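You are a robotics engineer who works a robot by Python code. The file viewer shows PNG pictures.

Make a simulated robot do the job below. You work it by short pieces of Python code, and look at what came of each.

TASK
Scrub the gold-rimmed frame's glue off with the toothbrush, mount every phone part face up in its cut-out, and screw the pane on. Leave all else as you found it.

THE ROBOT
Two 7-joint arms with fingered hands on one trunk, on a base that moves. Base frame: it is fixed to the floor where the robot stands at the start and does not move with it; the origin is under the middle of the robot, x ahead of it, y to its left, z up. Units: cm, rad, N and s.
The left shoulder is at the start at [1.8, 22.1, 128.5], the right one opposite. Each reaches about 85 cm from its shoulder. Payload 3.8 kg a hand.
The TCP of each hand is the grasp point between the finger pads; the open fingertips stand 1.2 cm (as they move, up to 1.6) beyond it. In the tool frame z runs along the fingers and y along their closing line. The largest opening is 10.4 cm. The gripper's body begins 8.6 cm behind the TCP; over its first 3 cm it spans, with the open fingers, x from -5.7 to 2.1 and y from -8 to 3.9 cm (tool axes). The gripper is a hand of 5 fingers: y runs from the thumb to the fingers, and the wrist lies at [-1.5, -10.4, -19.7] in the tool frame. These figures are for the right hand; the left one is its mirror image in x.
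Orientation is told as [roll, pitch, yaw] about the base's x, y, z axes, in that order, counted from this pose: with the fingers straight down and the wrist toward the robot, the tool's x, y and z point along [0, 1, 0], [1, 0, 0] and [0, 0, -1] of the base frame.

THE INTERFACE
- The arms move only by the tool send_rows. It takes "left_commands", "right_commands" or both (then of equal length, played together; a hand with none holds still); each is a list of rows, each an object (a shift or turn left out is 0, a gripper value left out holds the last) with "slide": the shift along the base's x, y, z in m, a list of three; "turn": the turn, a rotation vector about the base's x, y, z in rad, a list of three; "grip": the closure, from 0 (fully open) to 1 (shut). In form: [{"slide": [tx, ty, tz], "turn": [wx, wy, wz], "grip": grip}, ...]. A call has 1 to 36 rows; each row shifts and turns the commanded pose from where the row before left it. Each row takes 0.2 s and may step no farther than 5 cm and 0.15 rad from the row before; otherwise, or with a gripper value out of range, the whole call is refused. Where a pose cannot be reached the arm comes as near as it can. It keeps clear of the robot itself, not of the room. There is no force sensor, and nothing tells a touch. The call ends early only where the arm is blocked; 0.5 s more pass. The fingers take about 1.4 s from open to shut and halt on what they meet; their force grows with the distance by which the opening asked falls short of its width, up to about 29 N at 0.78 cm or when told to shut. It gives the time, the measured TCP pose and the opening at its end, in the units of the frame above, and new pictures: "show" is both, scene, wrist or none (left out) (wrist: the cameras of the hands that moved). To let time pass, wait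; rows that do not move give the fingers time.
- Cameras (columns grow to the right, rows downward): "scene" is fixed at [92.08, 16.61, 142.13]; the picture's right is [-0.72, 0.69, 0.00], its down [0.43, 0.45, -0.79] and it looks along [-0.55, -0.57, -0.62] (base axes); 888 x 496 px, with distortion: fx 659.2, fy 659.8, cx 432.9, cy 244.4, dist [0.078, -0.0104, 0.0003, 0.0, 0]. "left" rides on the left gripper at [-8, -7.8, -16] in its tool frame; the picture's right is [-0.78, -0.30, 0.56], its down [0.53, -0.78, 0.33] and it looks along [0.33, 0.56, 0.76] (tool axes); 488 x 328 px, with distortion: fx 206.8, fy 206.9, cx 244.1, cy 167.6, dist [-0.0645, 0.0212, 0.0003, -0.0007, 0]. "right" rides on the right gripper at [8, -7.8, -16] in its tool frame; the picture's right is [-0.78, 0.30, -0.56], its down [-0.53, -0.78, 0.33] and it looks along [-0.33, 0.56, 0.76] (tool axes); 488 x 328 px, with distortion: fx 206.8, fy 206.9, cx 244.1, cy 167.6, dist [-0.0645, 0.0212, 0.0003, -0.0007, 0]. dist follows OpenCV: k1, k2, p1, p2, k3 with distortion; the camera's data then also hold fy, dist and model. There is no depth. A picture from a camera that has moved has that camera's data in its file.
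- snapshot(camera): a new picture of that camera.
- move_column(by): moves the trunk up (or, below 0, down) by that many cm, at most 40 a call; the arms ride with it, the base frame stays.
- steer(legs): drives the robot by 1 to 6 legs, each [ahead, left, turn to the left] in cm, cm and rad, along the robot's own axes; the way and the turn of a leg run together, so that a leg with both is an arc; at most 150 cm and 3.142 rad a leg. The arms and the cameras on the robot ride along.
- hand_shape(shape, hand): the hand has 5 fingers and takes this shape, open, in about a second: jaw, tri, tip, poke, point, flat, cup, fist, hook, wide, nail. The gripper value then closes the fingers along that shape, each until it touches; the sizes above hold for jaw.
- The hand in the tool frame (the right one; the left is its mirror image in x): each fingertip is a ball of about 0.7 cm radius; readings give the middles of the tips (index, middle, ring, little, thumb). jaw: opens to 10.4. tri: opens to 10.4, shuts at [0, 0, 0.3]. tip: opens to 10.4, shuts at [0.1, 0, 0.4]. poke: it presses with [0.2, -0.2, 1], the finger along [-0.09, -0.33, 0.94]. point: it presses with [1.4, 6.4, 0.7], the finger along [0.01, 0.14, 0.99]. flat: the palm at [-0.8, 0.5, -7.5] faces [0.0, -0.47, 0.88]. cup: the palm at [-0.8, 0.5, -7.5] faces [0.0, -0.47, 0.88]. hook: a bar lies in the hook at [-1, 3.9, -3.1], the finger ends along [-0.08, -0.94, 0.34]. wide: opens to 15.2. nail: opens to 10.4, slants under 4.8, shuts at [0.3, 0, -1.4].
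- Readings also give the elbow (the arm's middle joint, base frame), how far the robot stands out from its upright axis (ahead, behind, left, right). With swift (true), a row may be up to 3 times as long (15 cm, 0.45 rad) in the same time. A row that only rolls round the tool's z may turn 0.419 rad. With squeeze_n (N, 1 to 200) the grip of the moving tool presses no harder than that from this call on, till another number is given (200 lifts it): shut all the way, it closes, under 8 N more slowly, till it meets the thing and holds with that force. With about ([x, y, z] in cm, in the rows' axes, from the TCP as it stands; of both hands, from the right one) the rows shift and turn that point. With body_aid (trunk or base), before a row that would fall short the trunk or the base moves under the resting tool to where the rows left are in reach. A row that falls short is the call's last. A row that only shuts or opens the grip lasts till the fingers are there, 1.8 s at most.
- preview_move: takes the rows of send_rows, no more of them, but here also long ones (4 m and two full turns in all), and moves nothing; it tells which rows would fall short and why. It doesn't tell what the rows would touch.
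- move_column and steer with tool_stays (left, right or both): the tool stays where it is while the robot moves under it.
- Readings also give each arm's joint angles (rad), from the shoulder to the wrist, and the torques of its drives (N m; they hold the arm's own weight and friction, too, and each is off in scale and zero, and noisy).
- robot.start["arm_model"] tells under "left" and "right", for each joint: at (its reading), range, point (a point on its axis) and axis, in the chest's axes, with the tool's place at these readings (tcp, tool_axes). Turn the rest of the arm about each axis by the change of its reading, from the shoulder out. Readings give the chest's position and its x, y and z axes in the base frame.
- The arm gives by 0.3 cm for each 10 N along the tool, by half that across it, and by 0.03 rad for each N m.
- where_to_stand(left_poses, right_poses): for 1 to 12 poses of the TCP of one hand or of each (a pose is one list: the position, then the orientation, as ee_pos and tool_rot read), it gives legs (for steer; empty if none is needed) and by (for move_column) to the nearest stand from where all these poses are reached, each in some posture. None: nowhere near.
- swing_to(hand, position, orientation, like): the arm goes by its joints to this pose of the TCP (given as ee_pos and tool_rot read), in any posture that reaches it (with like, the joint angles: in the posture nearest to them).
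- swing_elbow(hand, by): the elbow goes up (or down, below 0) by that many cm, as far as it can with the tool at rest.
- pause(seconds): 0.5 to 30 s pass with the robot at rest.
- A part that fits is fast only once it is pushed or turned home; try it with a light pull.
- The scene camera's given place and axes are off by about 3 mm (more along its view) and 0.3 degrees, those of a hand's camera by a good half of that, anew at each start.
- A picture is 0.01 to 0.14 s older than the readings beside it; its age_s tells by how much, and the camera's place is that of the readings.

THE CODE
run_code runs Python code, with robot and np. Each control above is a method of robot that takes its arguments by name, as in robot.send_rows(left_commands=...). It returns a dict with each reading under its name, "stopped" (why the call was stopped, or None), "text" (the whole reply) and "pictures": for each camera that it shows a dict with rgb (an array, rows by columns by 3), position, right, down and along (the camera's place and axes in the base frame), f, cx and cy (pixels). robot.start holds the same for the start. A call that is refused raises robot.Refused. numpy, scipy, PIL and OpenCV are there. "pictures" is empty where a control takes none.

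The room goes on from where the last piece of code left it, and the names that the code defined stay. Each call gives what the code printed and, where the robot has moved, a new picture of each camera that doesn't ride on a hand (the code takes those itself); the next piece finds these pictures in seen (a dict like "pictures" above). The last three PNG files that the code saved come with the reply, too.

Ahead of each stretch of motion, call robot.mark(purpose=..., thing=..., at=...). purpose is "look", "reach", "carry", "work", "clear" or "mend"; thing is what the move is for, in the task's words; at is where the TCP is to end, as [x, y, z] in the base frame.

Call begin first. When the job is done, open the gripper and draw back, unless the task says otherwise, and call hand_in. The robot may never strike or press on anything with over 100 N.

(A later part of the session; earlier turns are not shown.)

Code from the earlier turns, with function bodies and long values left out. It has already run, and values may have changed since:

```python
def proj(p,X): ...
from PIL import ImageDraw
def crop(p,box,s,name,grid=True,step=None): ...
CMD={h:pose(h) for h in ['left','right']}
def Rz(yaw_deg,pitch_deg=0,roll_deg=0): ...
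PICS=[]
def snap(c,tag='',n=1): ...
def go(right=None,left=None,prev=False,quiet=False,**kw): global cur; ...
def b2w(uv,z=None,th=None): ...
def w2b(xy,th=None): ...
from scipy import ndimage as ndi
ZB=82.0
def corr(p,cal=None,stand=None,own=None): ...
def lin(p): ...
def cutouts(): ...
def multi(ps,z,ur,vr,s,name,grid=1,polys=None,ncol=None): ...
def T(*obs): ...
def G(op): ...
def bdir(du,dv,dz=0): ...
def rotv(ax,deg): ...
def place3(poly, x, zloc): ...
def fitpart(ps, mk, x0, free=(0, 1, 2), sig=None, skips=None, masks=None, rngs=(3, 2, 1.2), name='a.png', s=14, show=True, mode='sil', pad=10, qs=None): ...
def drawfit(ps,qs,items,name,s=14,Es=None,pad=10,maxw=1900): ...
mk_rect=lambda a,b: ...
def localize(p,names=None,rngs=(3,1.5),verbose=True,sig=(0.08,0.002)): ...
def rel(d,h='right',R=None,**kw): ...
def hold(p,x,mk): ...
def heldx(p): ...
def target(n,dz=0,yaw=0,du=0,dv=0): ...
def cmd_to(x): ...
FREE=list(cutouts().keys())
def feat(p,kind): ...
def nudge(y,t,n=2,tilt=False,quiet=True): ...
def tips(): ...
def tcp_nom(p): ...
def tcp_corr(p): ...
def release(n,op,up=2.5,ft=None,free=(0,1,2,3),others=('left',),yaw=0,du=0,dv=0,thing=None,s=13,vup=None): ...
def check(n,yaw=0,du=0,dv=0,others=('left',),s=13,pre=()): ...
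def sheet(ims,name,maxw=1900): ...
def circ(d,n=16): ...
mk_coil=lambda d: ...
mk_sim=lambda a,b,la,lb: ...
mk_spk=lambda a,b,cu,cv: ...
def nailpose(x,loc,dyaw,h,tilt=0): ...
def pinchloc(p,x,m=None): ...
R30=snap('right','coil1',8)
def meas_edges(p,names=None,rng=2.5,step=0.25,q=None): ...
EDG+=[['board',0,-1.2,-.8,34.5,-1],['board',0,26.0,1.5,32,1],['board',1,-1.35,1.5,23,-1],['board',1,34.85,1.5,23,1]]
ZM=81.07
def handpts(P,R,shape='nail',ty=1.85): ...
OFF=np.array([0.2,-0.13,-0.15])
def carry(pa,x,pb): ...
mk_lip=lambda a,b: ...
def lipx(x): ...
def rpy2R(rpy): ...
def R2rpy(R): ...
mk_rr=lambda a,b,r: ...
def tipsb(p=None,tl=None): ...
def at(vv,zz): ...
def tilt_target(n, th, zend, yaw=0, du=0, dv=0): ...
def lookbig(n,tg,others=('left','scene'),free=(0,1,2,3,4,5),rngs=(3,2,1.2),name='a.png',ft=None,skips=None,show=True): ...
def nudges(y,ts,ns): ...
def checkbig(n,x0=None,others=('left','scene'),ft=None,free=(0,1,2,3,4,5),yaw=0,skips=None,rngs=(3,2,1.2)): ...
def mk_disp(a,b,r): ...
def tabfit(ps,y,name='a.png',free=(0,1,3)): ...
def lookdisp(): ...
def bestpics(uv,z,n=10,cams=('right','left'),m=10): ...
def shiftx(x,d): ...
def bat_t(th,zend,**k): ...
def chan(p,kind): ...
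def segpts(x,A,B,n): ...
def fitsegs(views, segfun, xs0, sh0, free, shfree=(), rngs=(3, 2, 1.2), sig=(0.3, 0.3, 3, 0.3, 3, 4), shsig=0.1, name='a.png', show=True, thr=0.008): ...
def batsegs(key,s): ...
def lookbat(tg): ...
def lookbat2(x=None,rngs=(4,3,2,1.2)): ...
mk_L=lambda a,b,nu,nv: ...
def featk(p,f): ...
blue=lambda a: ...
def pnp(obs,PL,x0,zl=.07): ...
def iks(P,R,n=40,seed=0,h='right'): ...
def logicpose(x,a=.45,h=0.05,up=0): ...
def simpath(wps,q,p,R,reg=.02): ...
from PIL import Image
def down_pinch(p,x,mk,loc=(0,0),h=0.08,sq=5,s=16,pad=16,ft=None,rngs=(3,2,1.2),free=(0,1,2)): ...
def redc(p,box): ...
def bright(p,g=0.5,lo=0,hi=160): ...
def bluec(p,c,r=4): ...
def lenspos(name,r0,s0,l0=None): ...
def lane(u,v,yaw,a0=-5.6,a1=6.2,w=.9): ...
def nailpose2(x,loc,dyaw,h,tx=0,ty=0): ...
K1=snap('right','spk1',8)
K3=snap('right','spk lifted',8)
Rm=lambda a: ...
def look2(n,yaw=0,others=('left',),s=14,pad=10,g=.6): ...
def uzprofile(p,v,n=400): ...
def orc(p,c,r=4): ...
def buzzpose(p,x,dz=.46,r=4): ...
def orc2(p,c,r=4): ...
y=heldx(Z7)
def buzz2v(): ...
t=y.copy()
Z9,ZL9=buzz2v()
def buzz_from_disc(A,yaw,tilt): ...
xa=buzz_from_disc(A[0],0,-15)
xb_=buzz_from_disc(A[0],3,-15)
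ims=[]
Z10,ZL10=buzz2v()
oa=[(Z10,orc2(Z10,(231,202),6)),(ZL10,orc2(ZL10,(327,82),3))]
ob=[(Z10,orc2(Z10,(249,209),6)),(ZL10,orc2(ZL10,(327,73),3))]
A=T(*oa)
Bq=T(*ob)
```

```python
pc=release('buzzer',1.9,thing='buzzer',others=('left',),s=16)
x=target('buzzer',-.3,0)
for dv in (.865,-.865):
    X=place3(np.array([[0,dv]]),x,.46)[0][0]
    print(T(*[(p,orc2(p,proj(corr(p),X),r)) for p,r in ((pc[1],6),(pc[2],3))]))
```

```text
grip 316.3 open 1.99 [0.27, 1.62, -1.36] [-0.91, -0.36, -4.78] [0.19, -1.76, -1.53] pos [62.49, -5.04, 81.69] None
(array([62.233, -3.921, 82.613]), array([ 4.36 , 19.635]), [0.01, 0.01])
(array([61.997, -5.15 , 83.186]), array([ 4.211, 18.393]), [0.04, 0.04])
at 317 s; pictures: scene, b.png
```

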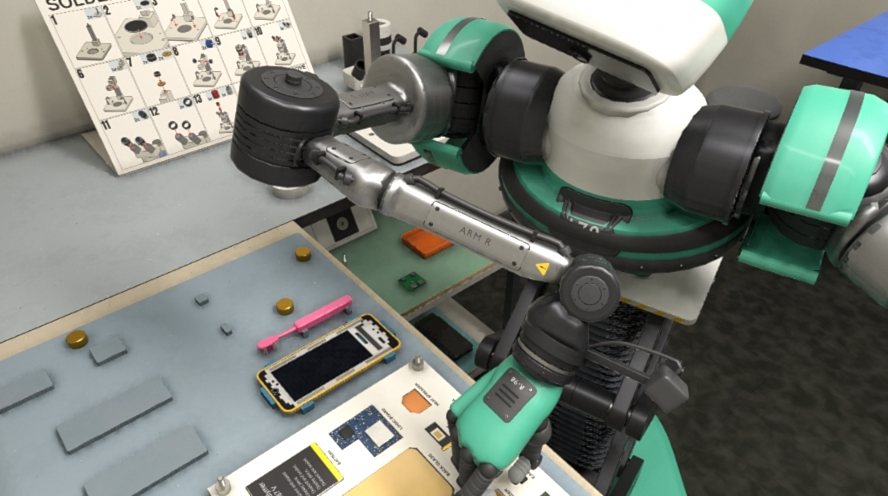

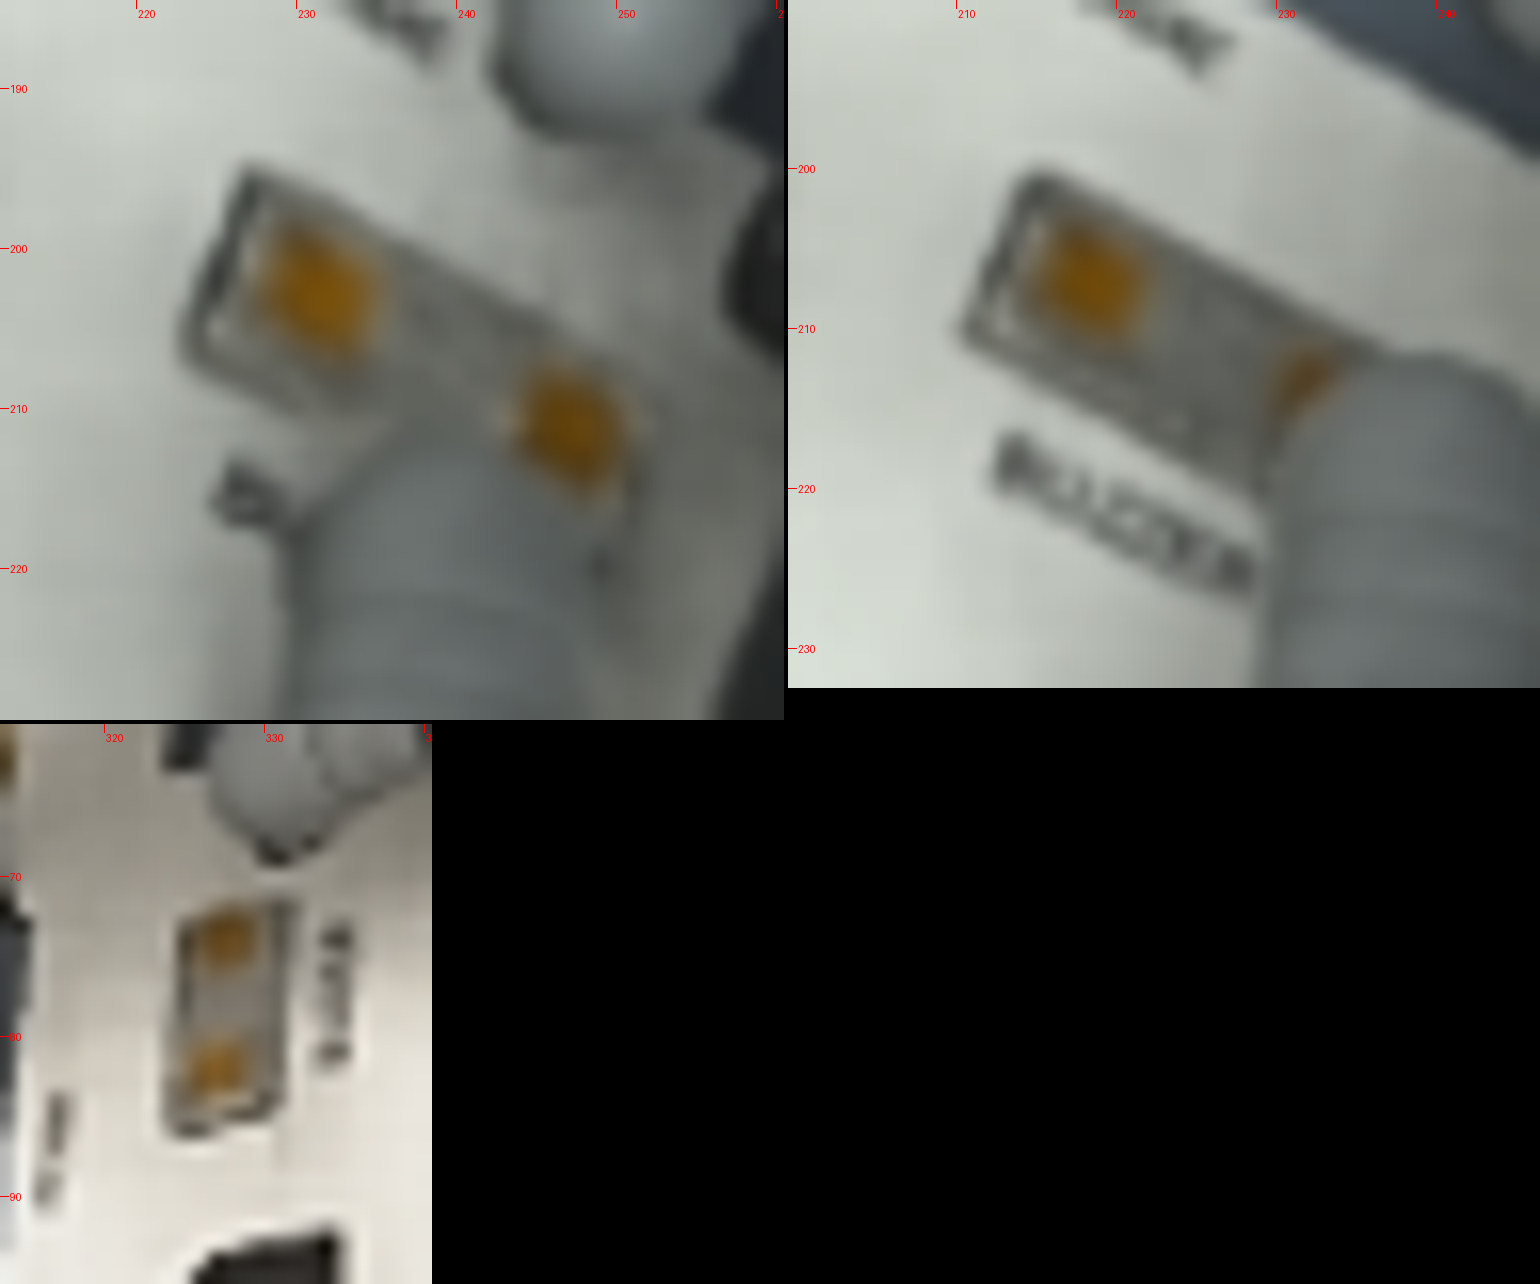

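```python
print(T((pc[0],orc2(pc[0],(247,211),6)),(pc[2],orc2(pc[2],(328,74),3))),T((pc[0],orc2(pc[0],(231,203),6)),(pc[2],orc2(pc[2],(327,82),3))))
FREE.remove('buzzer')
bp=bestpics((30.5,20.3),81.3,14)
ps=[PICS[i] for i in bp[:4]]+[R30,pc[2],pc[1],K1,K3]
multi(ps,81.5,(24,40),(10,30),28,'a.png',ncol=3)
```

```text
(array([62.075, -5.566, 82.741]), array([ 4.318, 17.983]), [0.02, 0.02]) (array([62.233, -3.928, 82.608]), array([ 4.36 , 19.629]), [0.01, 0.01])
(29.6, 66, 'right', 'coil2', [276.0, 99.0])
(30.1, 65, 'right', 'coil1', [271.0, 103.0])
(30.6, 67, 'right', 'coil3', [267.0, 107.0])
(33.3, 132, 'right', 'look glass', [315.0, 206.0])
(33.4, 135, 'right', 'look glass', [314.0, 207.0])
(33.9, 129, 'right', 'look glass', [311.0, 208.0])
(34.3, 257, 'right', 'pinched', [318.0, 98.0])
(34.8, 138, 'right', 'done glass', [302.0, 209.0])
(35.2, 256, 'right', 'spk1', [311.0, 102.0])
(35.4, 229, 'right', 'done logic', [178.0, 16.0])
(35.6, 258, 'right', 'spk lifted', [306.0, 106.0])
(36.5, 185, 'right', 'look battery', [297.0, 156.0])
(36.5, 188, 'right', 'look battery', [297.0, 155.0])
(36.7, 179, 'right', 'look battery', [297.0, 157.0])
at 317 s; pictures: a.png
```

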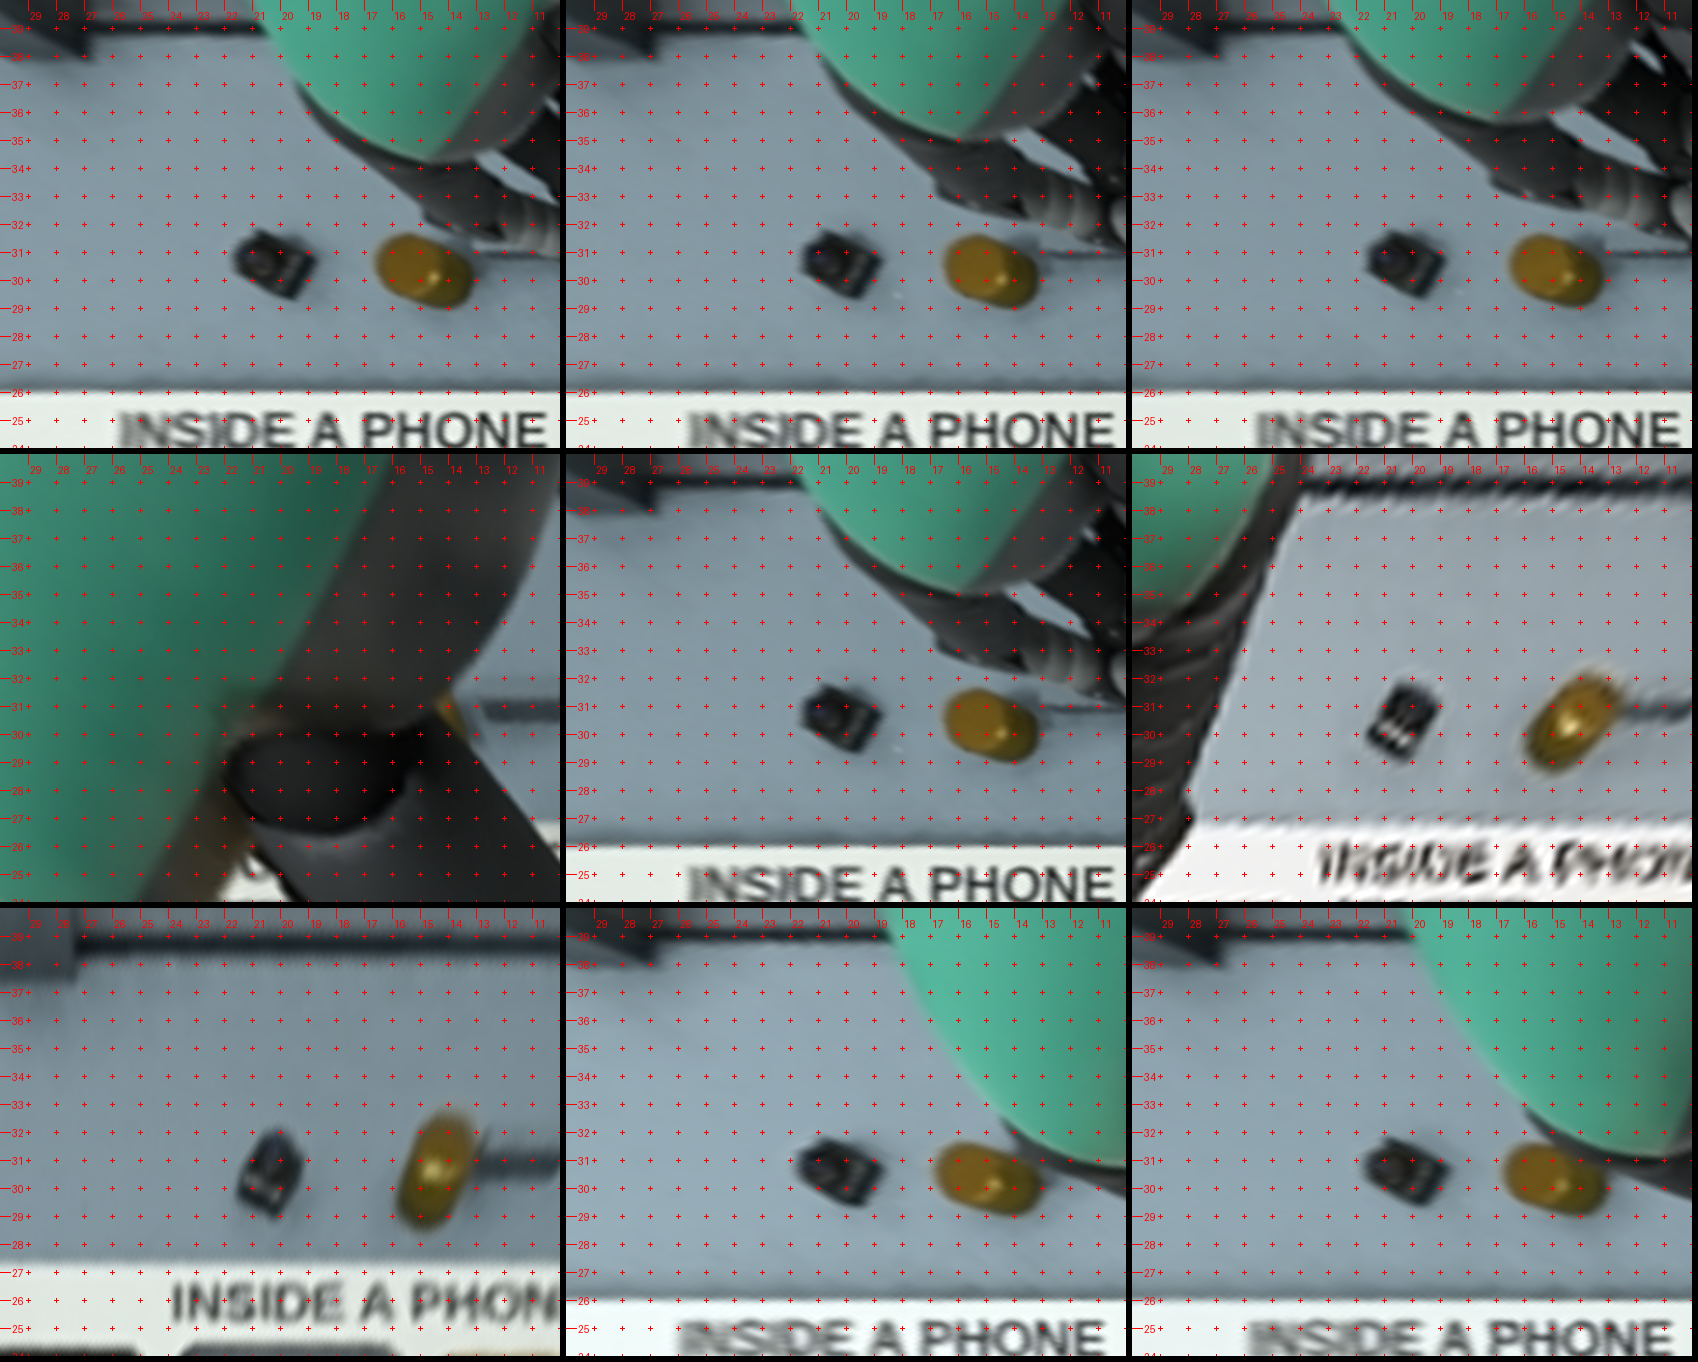

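```python
print(cutouts()['zoom'],cutouts()['sim'] if 'sim' in cutouts() else list(cutouts()))
xm=fitpart([PICS[66],PICS[65],pc[2],pc[1],K1,K3],mk_rect,[30.5,20.3,57,ZM,0,0,.5,1.75,1.75],free=(0,1,2,6,7,8),s=14,pad=6,sig={6:.2})
```

```text
[np.float64(0.367449052370964), np.float64(1.8900824710144357), np.float64(11.337594935143983), np.float64(14.666036699079466)] [np.float64(3.4515146412177002), np.float64(4.986764440942032), np.float64(7.244223961304826), np.float64(10.770372954255883)]
fit [30.603 20.304 58.313 81.07   0.     0.     0.682  1.528  1.616] res [(30, 0.12), (25, 0.08), (29, 0.19), (23, 0.15), (22, 0.07), (32, 0.09)]
at 317 s; pictures: a.png
```

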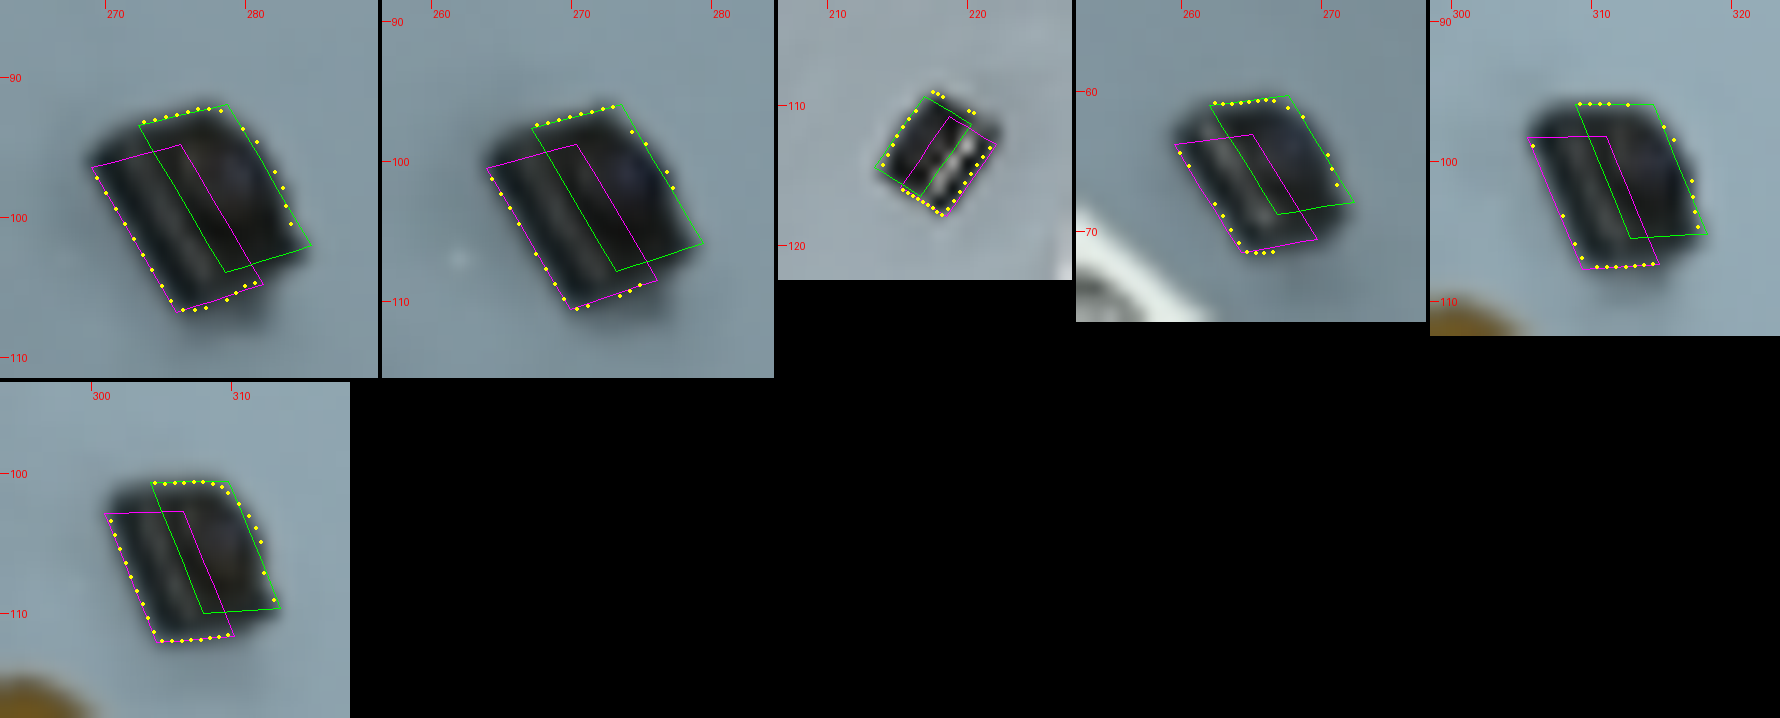

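```python
xm=np.array([30.62,20.38,57,ZM,0,0,.45,1.79,1.79])
p1,R1=nailpose(xm,(0,0),0,1.6)
handpts(p1+OFF,R1,'nail',2.1)
robot.mark(purpose='reach',thing='main camera',at=[float(a) for a in p1+OFF-[0,0,1.5]])
p,R=CMD['right']
wps=[dict(p=p+[4,0,1.2],R=Rz(2),n=1),dict(p=p1+[-3,0,2.6],R=Rz(49),g0=G(1.9),g=G(2.7)),dict(p=p1+[-.4,0,1.0],R=R1,n=2),dict(p=p1,R=R1,n=2)]
r=go(right=wps,prev=True)
if 'every row' in r['text']:
    go(right=wps)
    M1=snap('right','main1',10);localize(M1,FREE)
    xm1=fitpart([M1],mk_rect,xm,s=16,pad=16);print(pinchloc(M1,xm1));tips()
    S38=snap('scene','buzz check',12);SL38=snap('left','buzz check',12);localize(SL38,FREE)
```

```text
cam [19.1 17.8] z 98.9 r 2.4
   corner+ [31.2 24.8] z 90.5 r 0.0
   corner- [37.7 20.5] z 90.5 r 0.0
   heel- [31.2 10.6] z 93.5 r 0.0
   heel+ [24.7 14.8] z 93.5 r 0.0
   wrist [26.4 10.8] z 101.6 r 5.0
   cuff [28.8 14.5] z 96.4 r 4.5
   little [36.6 20.2] z 86.4 r 0.8
   PIP [33.3 25.3] z 86.0 r 0.8
   DIP [32.8 23.7] z 83.7 r 0.8
   IP [28.4 16.7] z 83.9 r 0.8
preview 12 every row is in reach
right fingertips at the last pose, as now bent (base frame): [[89.4, -3.5, 83.4], [89.1, -5.9, 86.7], [90.2, -7.1, 87.6], [91.1, -7.9, 88.2], [87.5, -6.3, 83.5]]
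right t 320.2 pos [88.69 -5.2  82.06] err [ 0.24 -0.27 -0.02] rpy [-0.5  0.2 53.2] open 2.57 elbow [63.1, -39.83, 104.64] q [1.859, 0.354, -1.689, 1.096, 1.58, -0.838, 0.084] chest [24.46, -19.46, 105.35]
loc right 96 res 0.05 [-0.136  0.038 -0.03 ] [ 0.146 -0.01   0.034]
fit [30.605 20.279 58.409 81.07   0.     0.     0.45   1.79   1.79 ] res [(22, 0.13)]
[0.064 0.068 1.619]
tips [0.18, 1.95, -1.34] [0.24, -2.09, -1.48] gap 4.04
loc left 283 res 0.10 [ 0.046 -0.039  0.061] [ 0.091 -0.036 -0.005]
at 320 s; pictures: scene, a.png
```

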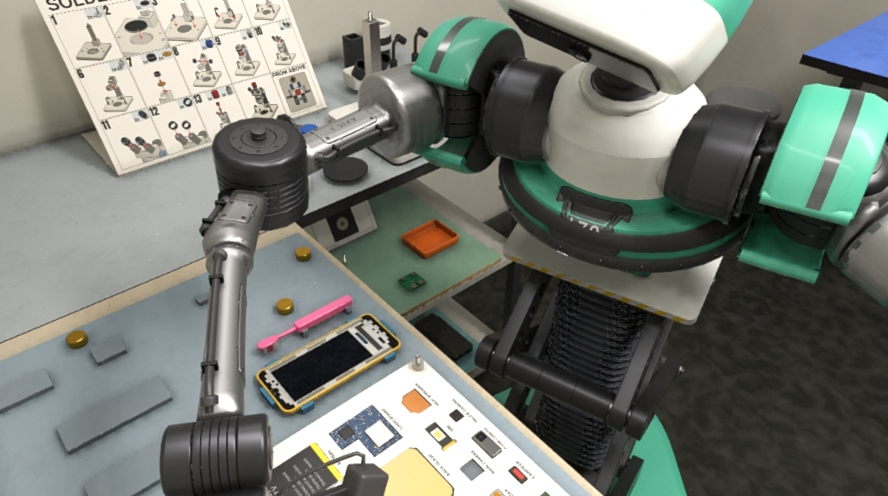

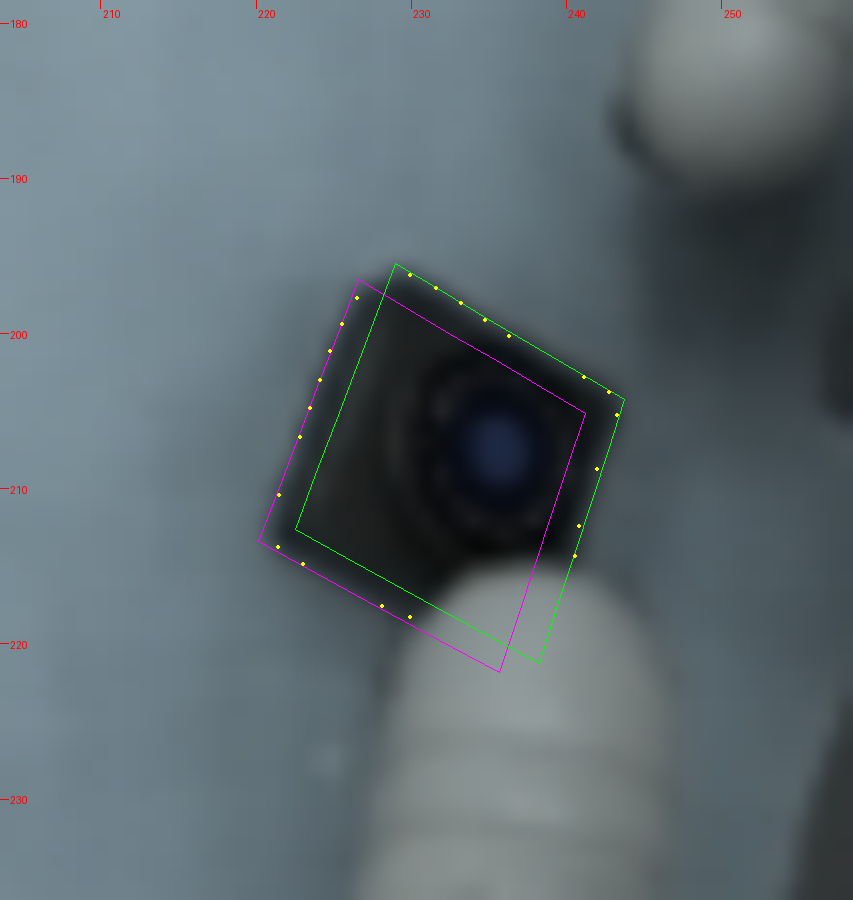

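```python
M2,xm2=down_pinch(M1,xm1,mk_rect,loc=(0.08,0.0),h=.22)
c=proj(corr(SL38),b2w([4.33,17.92],82.6));d=proj(corr(S38),b2w([4.33,17.92],82.6));print(c,d)
sheet([crop(SL38,(314,62,340,92),24,'/tmp/_t.bmp'),crop(S38,(484,480,516,496),24,'/tmp/_t.bmp')],'b.png')
```

```text
right t 321.8 pos [88.66 -5.1  80.51] err [ 0.15 -0.15 -0.17] rpy [-0.5  0.3 53.2] open 2.57 elbow [63.12, -39.88, 103.92] q [1.834, 0.353, -1.693, 1.091, 1.564, -0.817, 0.084] chest [24.46, -19.46, 105.35]
grip 323.4 open 1.23 [0.27, 1.34, -1.28] [-0.8, -0.42, -5.33] [0.29, -1.59, -1.5] pos [88.67, -5.13, 80.53] None
tips [0.27, 1.34, -1.28] [0.29, -1.59, -1.5] gap 2.93
loc right 90 res 0.06 [-0.145 -0.045 -0.022] [-0.004 -0.05   0.061]
fit [30.566 20.332 59.008 81.07   0.     0.     0.45   1.79   1.79 ] res [(23, 0.12)]
pinchloc [ 0.022 -0.014  0.256]
[327.878  74.118] [497.26  493.988]
at 323 s; pictures: scene, a.png, b.png
```

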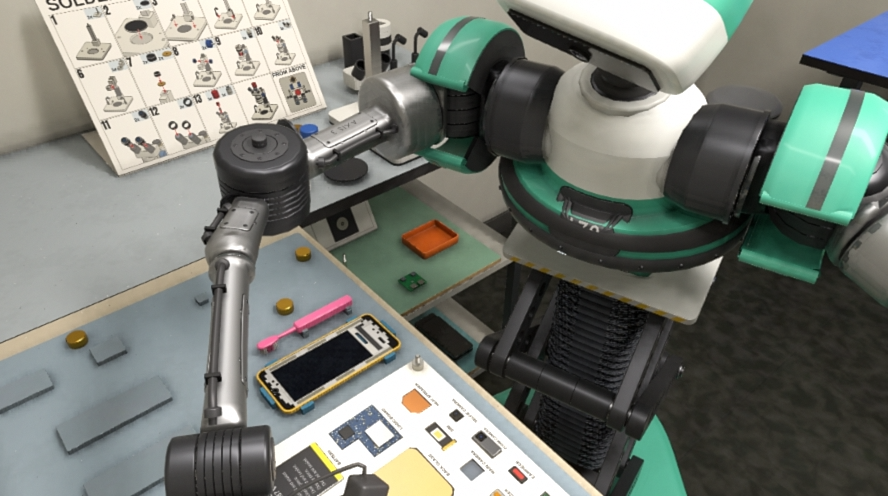

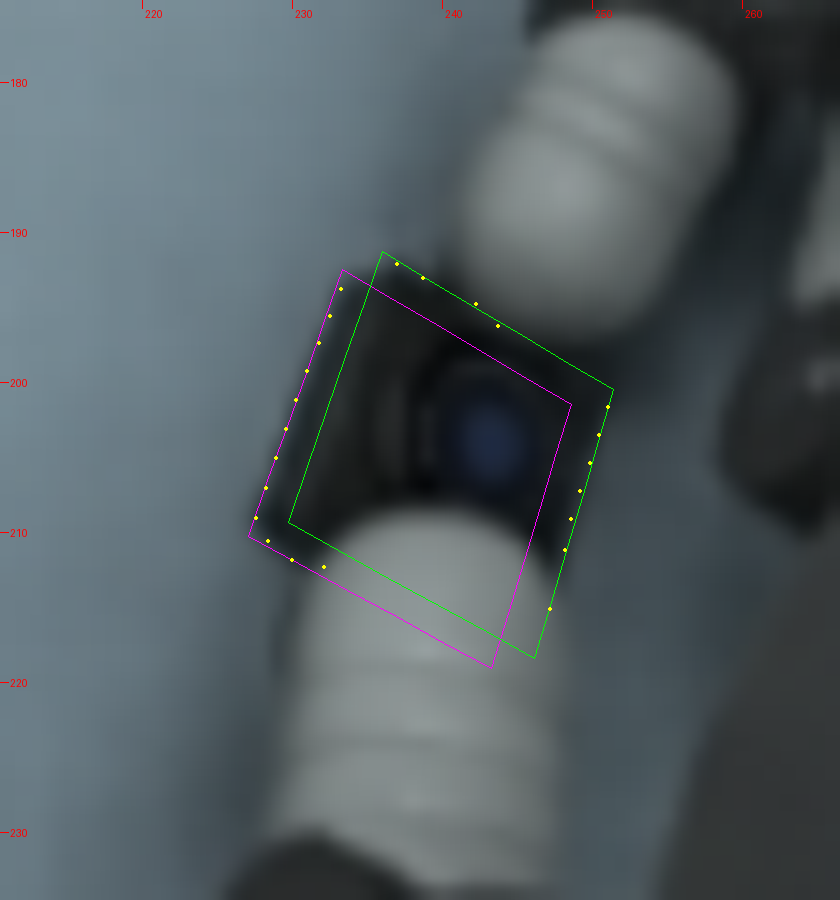

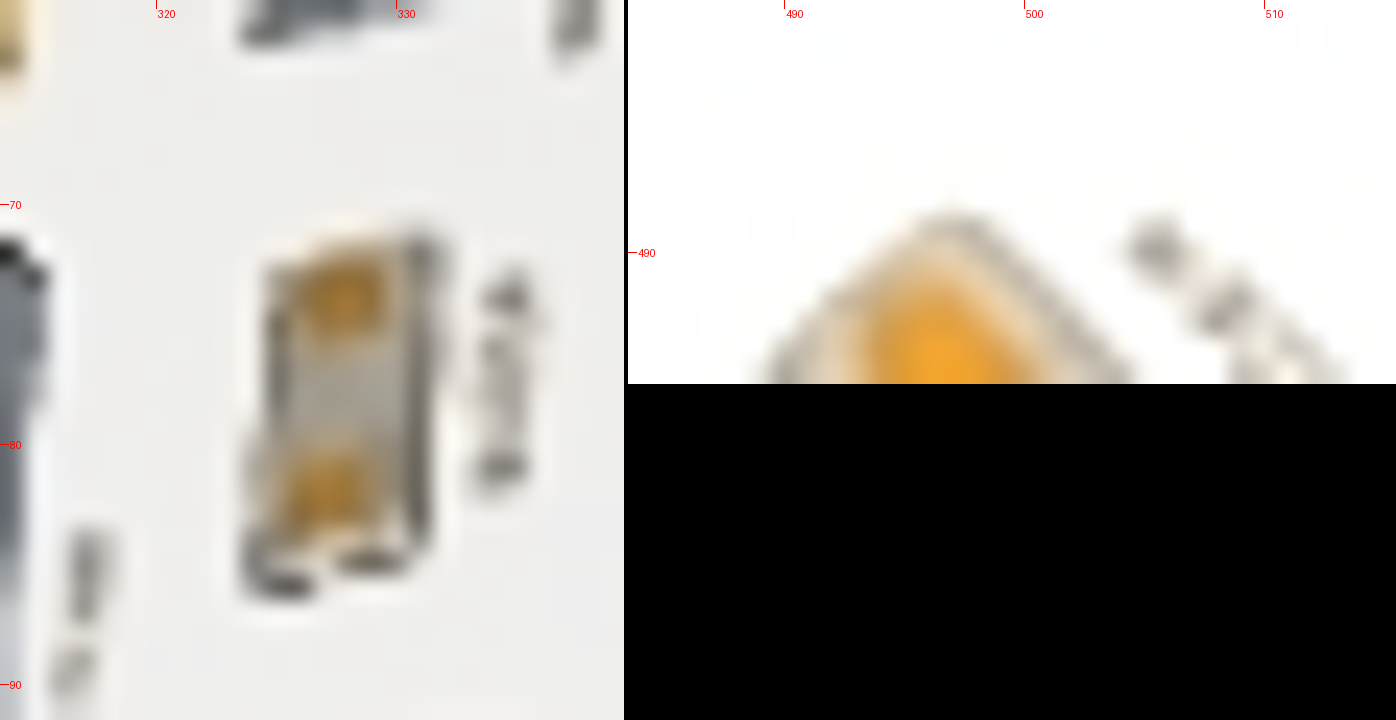

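```python
hold(M2,xm2,mk_rect)
pt,Rt=cmd_to(target('main',0,90))
robot.mark(purpose='carry',thing='main camera',at=[float(a) for a in pt+OFF])
p,R=CMD['right']
go(right=[dict(p=p+[0,0,.8],n=1),dict(p=p+[0,0,1.6],n=1),dict(p=p+[0,0,2.4],n=1)]);tips()
M3=snap('right','main lifted',8);localize(M3,FREE)
x=heldx(M3);print(x[:6]);xm3=fitpart([M3],mk_rect,x,s=16,pad=16,rngs=(2,1.2));print(bluec(M2,(243,204)),bluec(M3,(243,204)))
```

```text
in tool [ 0.166 -0.103 -0.484]
right t 324.5 pos [88.71 -5.17 83.09] err [ 0.2  -0.22  0.01] rpy [-0.5  0.2 53.2] open 1.17 elbow [63.03, -40.03, 105.08] q [1.888, 0.354, -1.702, 1.098, 1.606, -0.846, 0.082] chest [24.53, -19.41, 105.37]
tips [0.27, 1.34, -1.28] [0.28, -1.59, -1.49] gap 2.93
loc right 99 res 0.07 [-0.118  0.131  0.014] [ 0.089 -0.003  0.126]
[30.666 20.373 58.999 83.451  0.094 -0.013]
fit [30.652 20.35  58.551 83.451  0.094 -0.013  0.45   1.79   1.79 ] res [(21, 0.1)]
[243.278 204.138] [243.022 203.867]
at 325 s; pictures: scene, a.png
```

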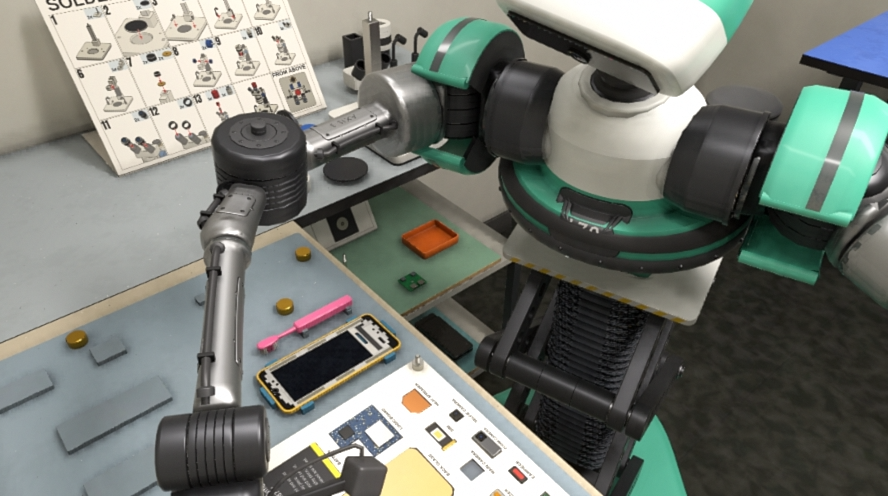

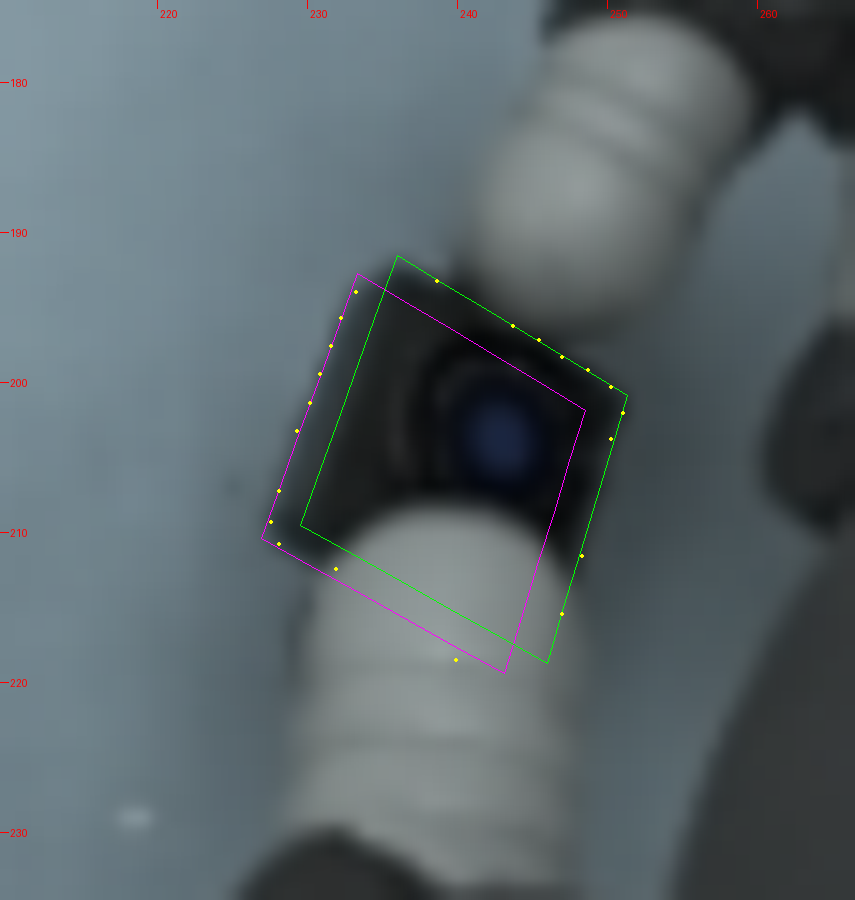

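```python
hold(M3,xm3,mk_rect)
ph,Rh=cmd_to(target('main',0.6,90))
p,R=CMD['right']
wps=[dict(p=p+[-1.5,0,1.0],R=Rz(55),n=1),dict(p=ph+[2,.3,1.5],R=rotv([0,0,1],-3)@Rh,v=3.2),dict(p=ph+[0,0,.6],R=Rh,n=2),dict(p=ph,R=Rh,n=1)]
r=go(right=wps,prev=True)
if 'every row' in r['text']:
    go(right=wps);tips()
    ps,y=look2('main',90,others=('left','scene'),s=14);print(bluec(ps[0],(243,204)))
```

```text
in tool [ 0.165 -0.13  -0.484]
preview 12 every row is in reach
right fingertips at the last pose, as now bent (base frame): [[61.8, -7.9, 83.8], [62.7, -9.6, 88.2], [64.4, -10.0, 89.0], [65.6, -10.2, 89.5], [61.6, -10.7, 84.1]]
right t 327.6 pos [62.01 -9.22 82.51] err [ 0.22 -0.12 -0.17] rpy [-0.5  0.6 84.9] open 1.15 elbow [60.58, -52.43, 106.22] q [1.95, 0.784, -1.745, 2.136, 1.48, -0.819, 0.161] chest [24.44, -19.39, 105.55]
tips [0.31, 1.2, -1.27] [0.29, -1.58, -1.33] gap 2.78
loc right 55 res 0.04 [-0.07  -0.06  -0.378] [-0.1    0.039  0.021]
loc left 229 res 0.11 [-0.033  0.074  0.124] [-0.001 -0.02   0.144]
carried [ 4.342 14.065 90.238 82.564  0.021  0.65 ] to go [-0.018  0.131 -0.238] 0.15
[242.415 204.856]
at 328 s; pictures: scene, a.png
```

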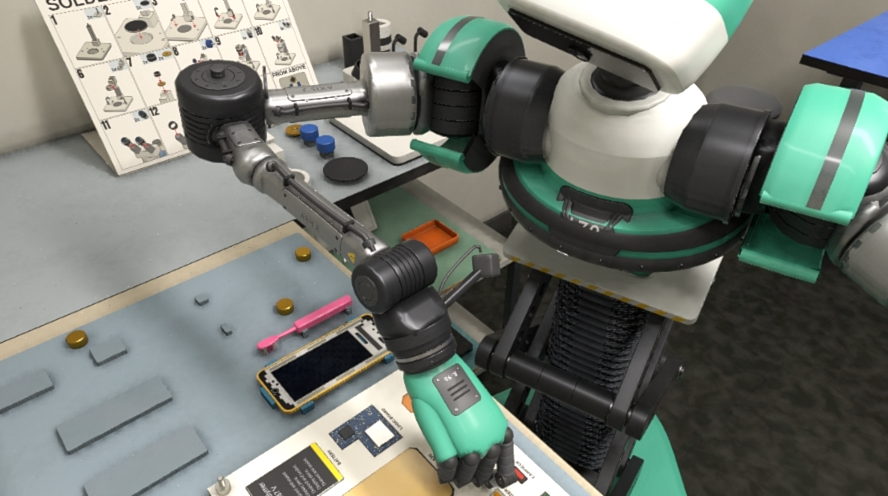

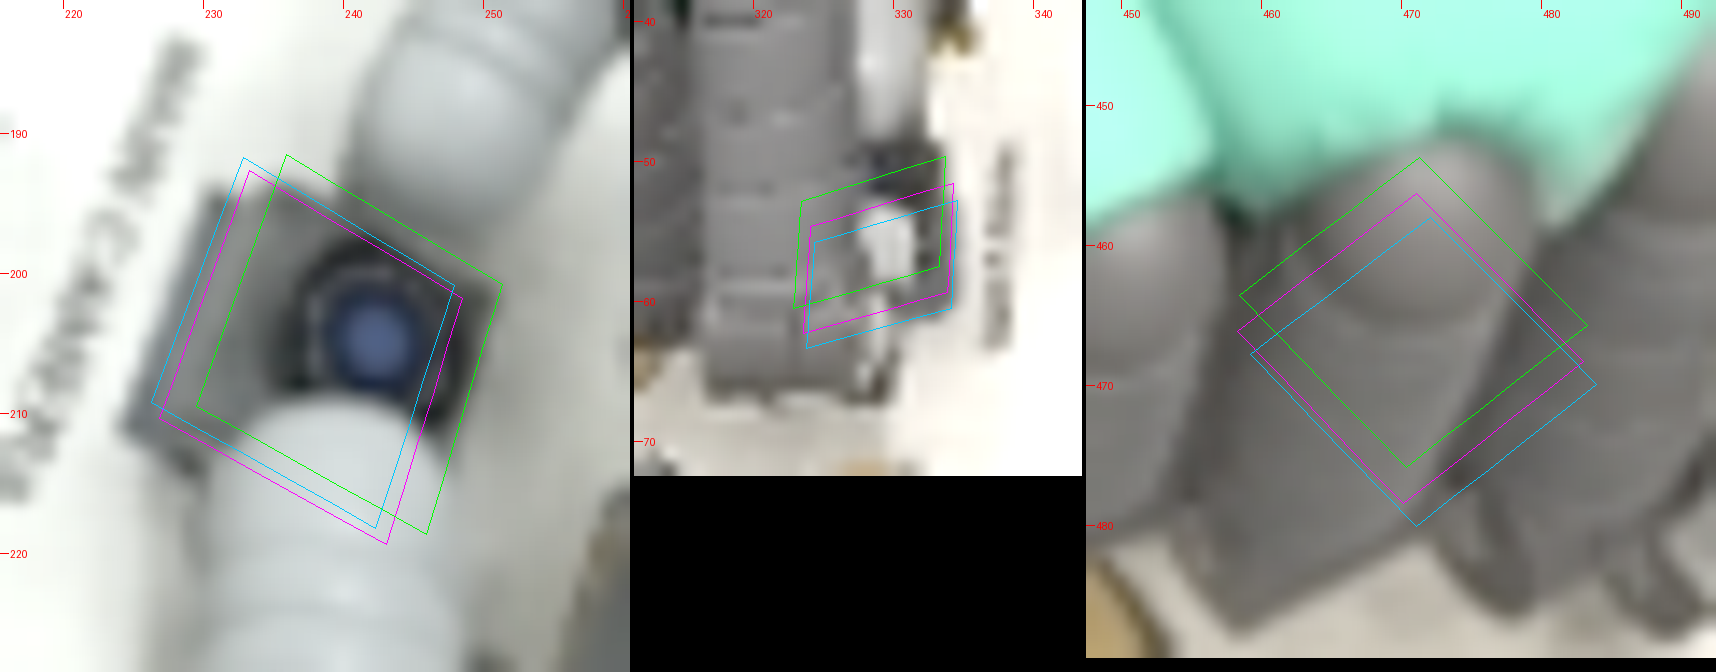

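```python
M4=ps[0];ML4=ps[1]
print([(e[0]) for e in EDG])
im=Image.fromarray(M4['rgb']).resize((1464,984),Image.BICUBIC);d=ImageDraw.Draw(im)
for e in M4['E']: d.ellipse([(e[1]+.5)*3-2,(e[2]+.5)*3-2,(e[1]+.5)*3+2,(e[2]+.5)*3+2],fill=(255,0,0))
im.save('a.png')
```

```text
['battery', 'battery', 'battery', 'battery', 'logic', 'logic', 'logic', 'logic', 'logic', 'logic', 'glass', 'glass', 'glass', 'glass', 'frame', 'frame', 'frame', 'frame', 'display', 'display', 'display', 'display', 'display', 'display', 'display', 'coil', 'coil', 'coil', 'coil', 'speaker', 'speaker', 'speaker', 'speaker', 'port', 'port', 'port', 'port', 'buzzer', 'buzzer', 'buzzer', 'buzzer', 'ear', 'ear', 'ear', 'ear', 'main', 'main', 'main', 'main', 'zoom', 'zoom', 'zoom', 'zoom', 'sim', 'sim', 'sim', 'sim', 'selfie', 'selfie', 'selfie', 'selfie', 'heat', 'heat', 'heat', 'heat', 'board', 'board', 'board', 'board']
at 328 s; pictures: a.png
```

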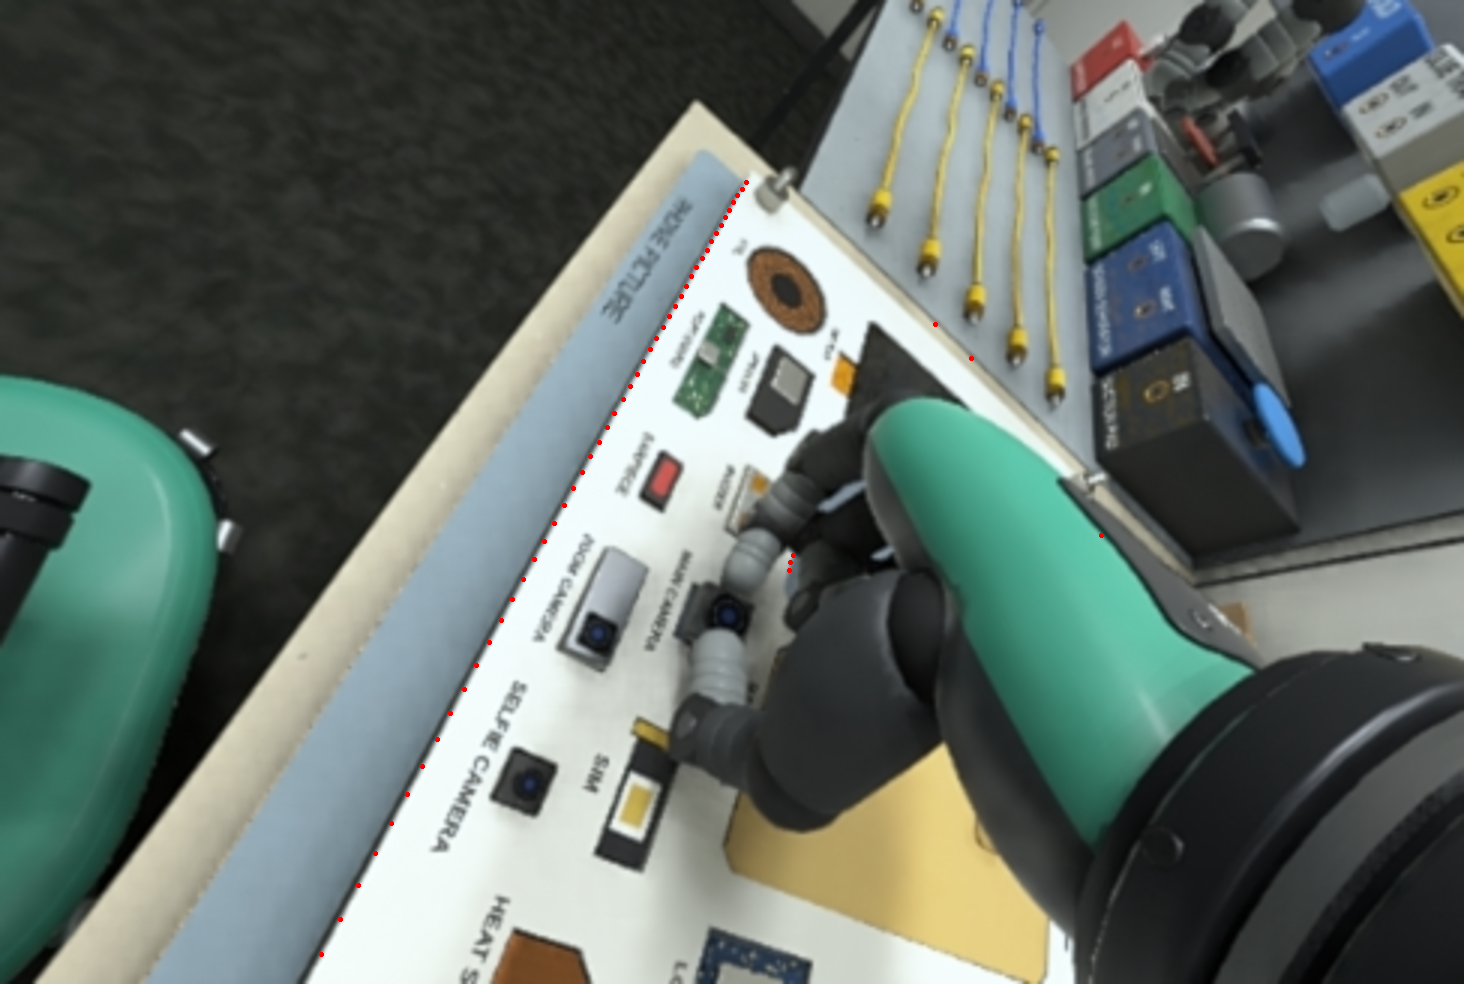

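```python
PROT={'battery','speaker','buzzer','ear','zoom','selfie','main','frame'}
def meas_edges(p,names=None,rng=2.5,step=0.25,q=None):
    q=q or corr(p)
    if 'g' not in p: p['g']=ndi.spline_filter(lin(p),3)
    g=p['g'];H,W=g.shape;out=[];cb=w2b(q['position'])
    ts=np.arange(-rng-2,rng+2.01,.25)
    for k,(n,ax,val,a,b,sg) in enumerate(EDG):
        free=(names is None) or n in names
        if n!='board' and not free:
            if n in FREE or n=='buzzer': continue      # the part now being set, or a light part
            if n in PROT and (val-cb[ax])*sg<1: continue
        s=np.linspace(a,b,max(2,min(60 if n=='board' else 20,int((b-a)/step)+1)))
        P=np.zeros((len(s),2));P[:,ax]=val;P[:,1-ax]=s
        e=np.zeros(2);e[1-ax]=.05;i=np.zeros(2);i[ax]=.05*sg
        uv=proj(q,b2w(P,ZB));ut=proj(q,b2w(P+e,ZB))-uv;ui=proj(q,b2w(P+i,ZB))-uv
        for j in range(len(s)):
            if not(6<uv[j,0]<W-6 and 6<uv[j,1]<H-6): continue
            t=ut[j]/np.linalg.norm(ut[j]);nn=np.array([-t[1],t[0]]);nn*=np.sign(nn@ui[j]);sc=nn@ui[j]/.05
            if sc<2.5: continue
            pr=np.mean([ndi.map_coordinates(g,((uv[j]+t*w)[None]+ts[:,None]*nn)[:,::-1].T,order=3,prefilter=False) for w in(-.5,0,.5)],0)
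            d=pr[:-1]-pr[1:];m=8+np.argmax(d[8:-8])
            hi=pr[max(m-8,0):m-4].mean();lo=pr[m+5:m+9].mean()
            if hi<.62 or (lo<.2 and n!='board' and free) or lo>.68 or hi-lo<.2: continue
            w=np.clip(d[m-5:m+6],0,None)**2;tt=((ts[:-1]+.125)[m-5:m+6]*w).sum()/w.sum()
            out.append((k,*(uv[j]+tt*nn),sc))
    return np.array(out).reshape(-1,4)
M4.pop('own',None);localize(M4,['frame']);ML4.pop('own',None);localize(ML4,['frame'])
x=heldx(M4);print(x[:6])
y=fitpart([bright(M4,.6)],mk_rect,x,rngs=(1.5,1.2),show=False)
drawfit([bright(M4,.6),bright(ML4,.6)],[corr(M4),corr(ML4)],[(mk_rect(1.79,1.79),.45,x),(mk_rect(1.92,1.92),0,target('main',0,90))],'a.png',20,pad=8)
```

```text
loc right 245 res 0.09 [-0.121  0.041  0.041] [ 0.125 -0.079  0.03 ]
loc left 472 res 0.11 [-0.007  0.08   0.189] [0.076 0.059 0.133]
[ 4.283 14.161 90.245 82.982 -0.081  0.417]
fit [ 4.248 14.129 88.127 82.982 -0.081  0.417  0.45   1.79   1.79 ] res [(12, 0.09)]
at 328 s; pictures: a.png
```

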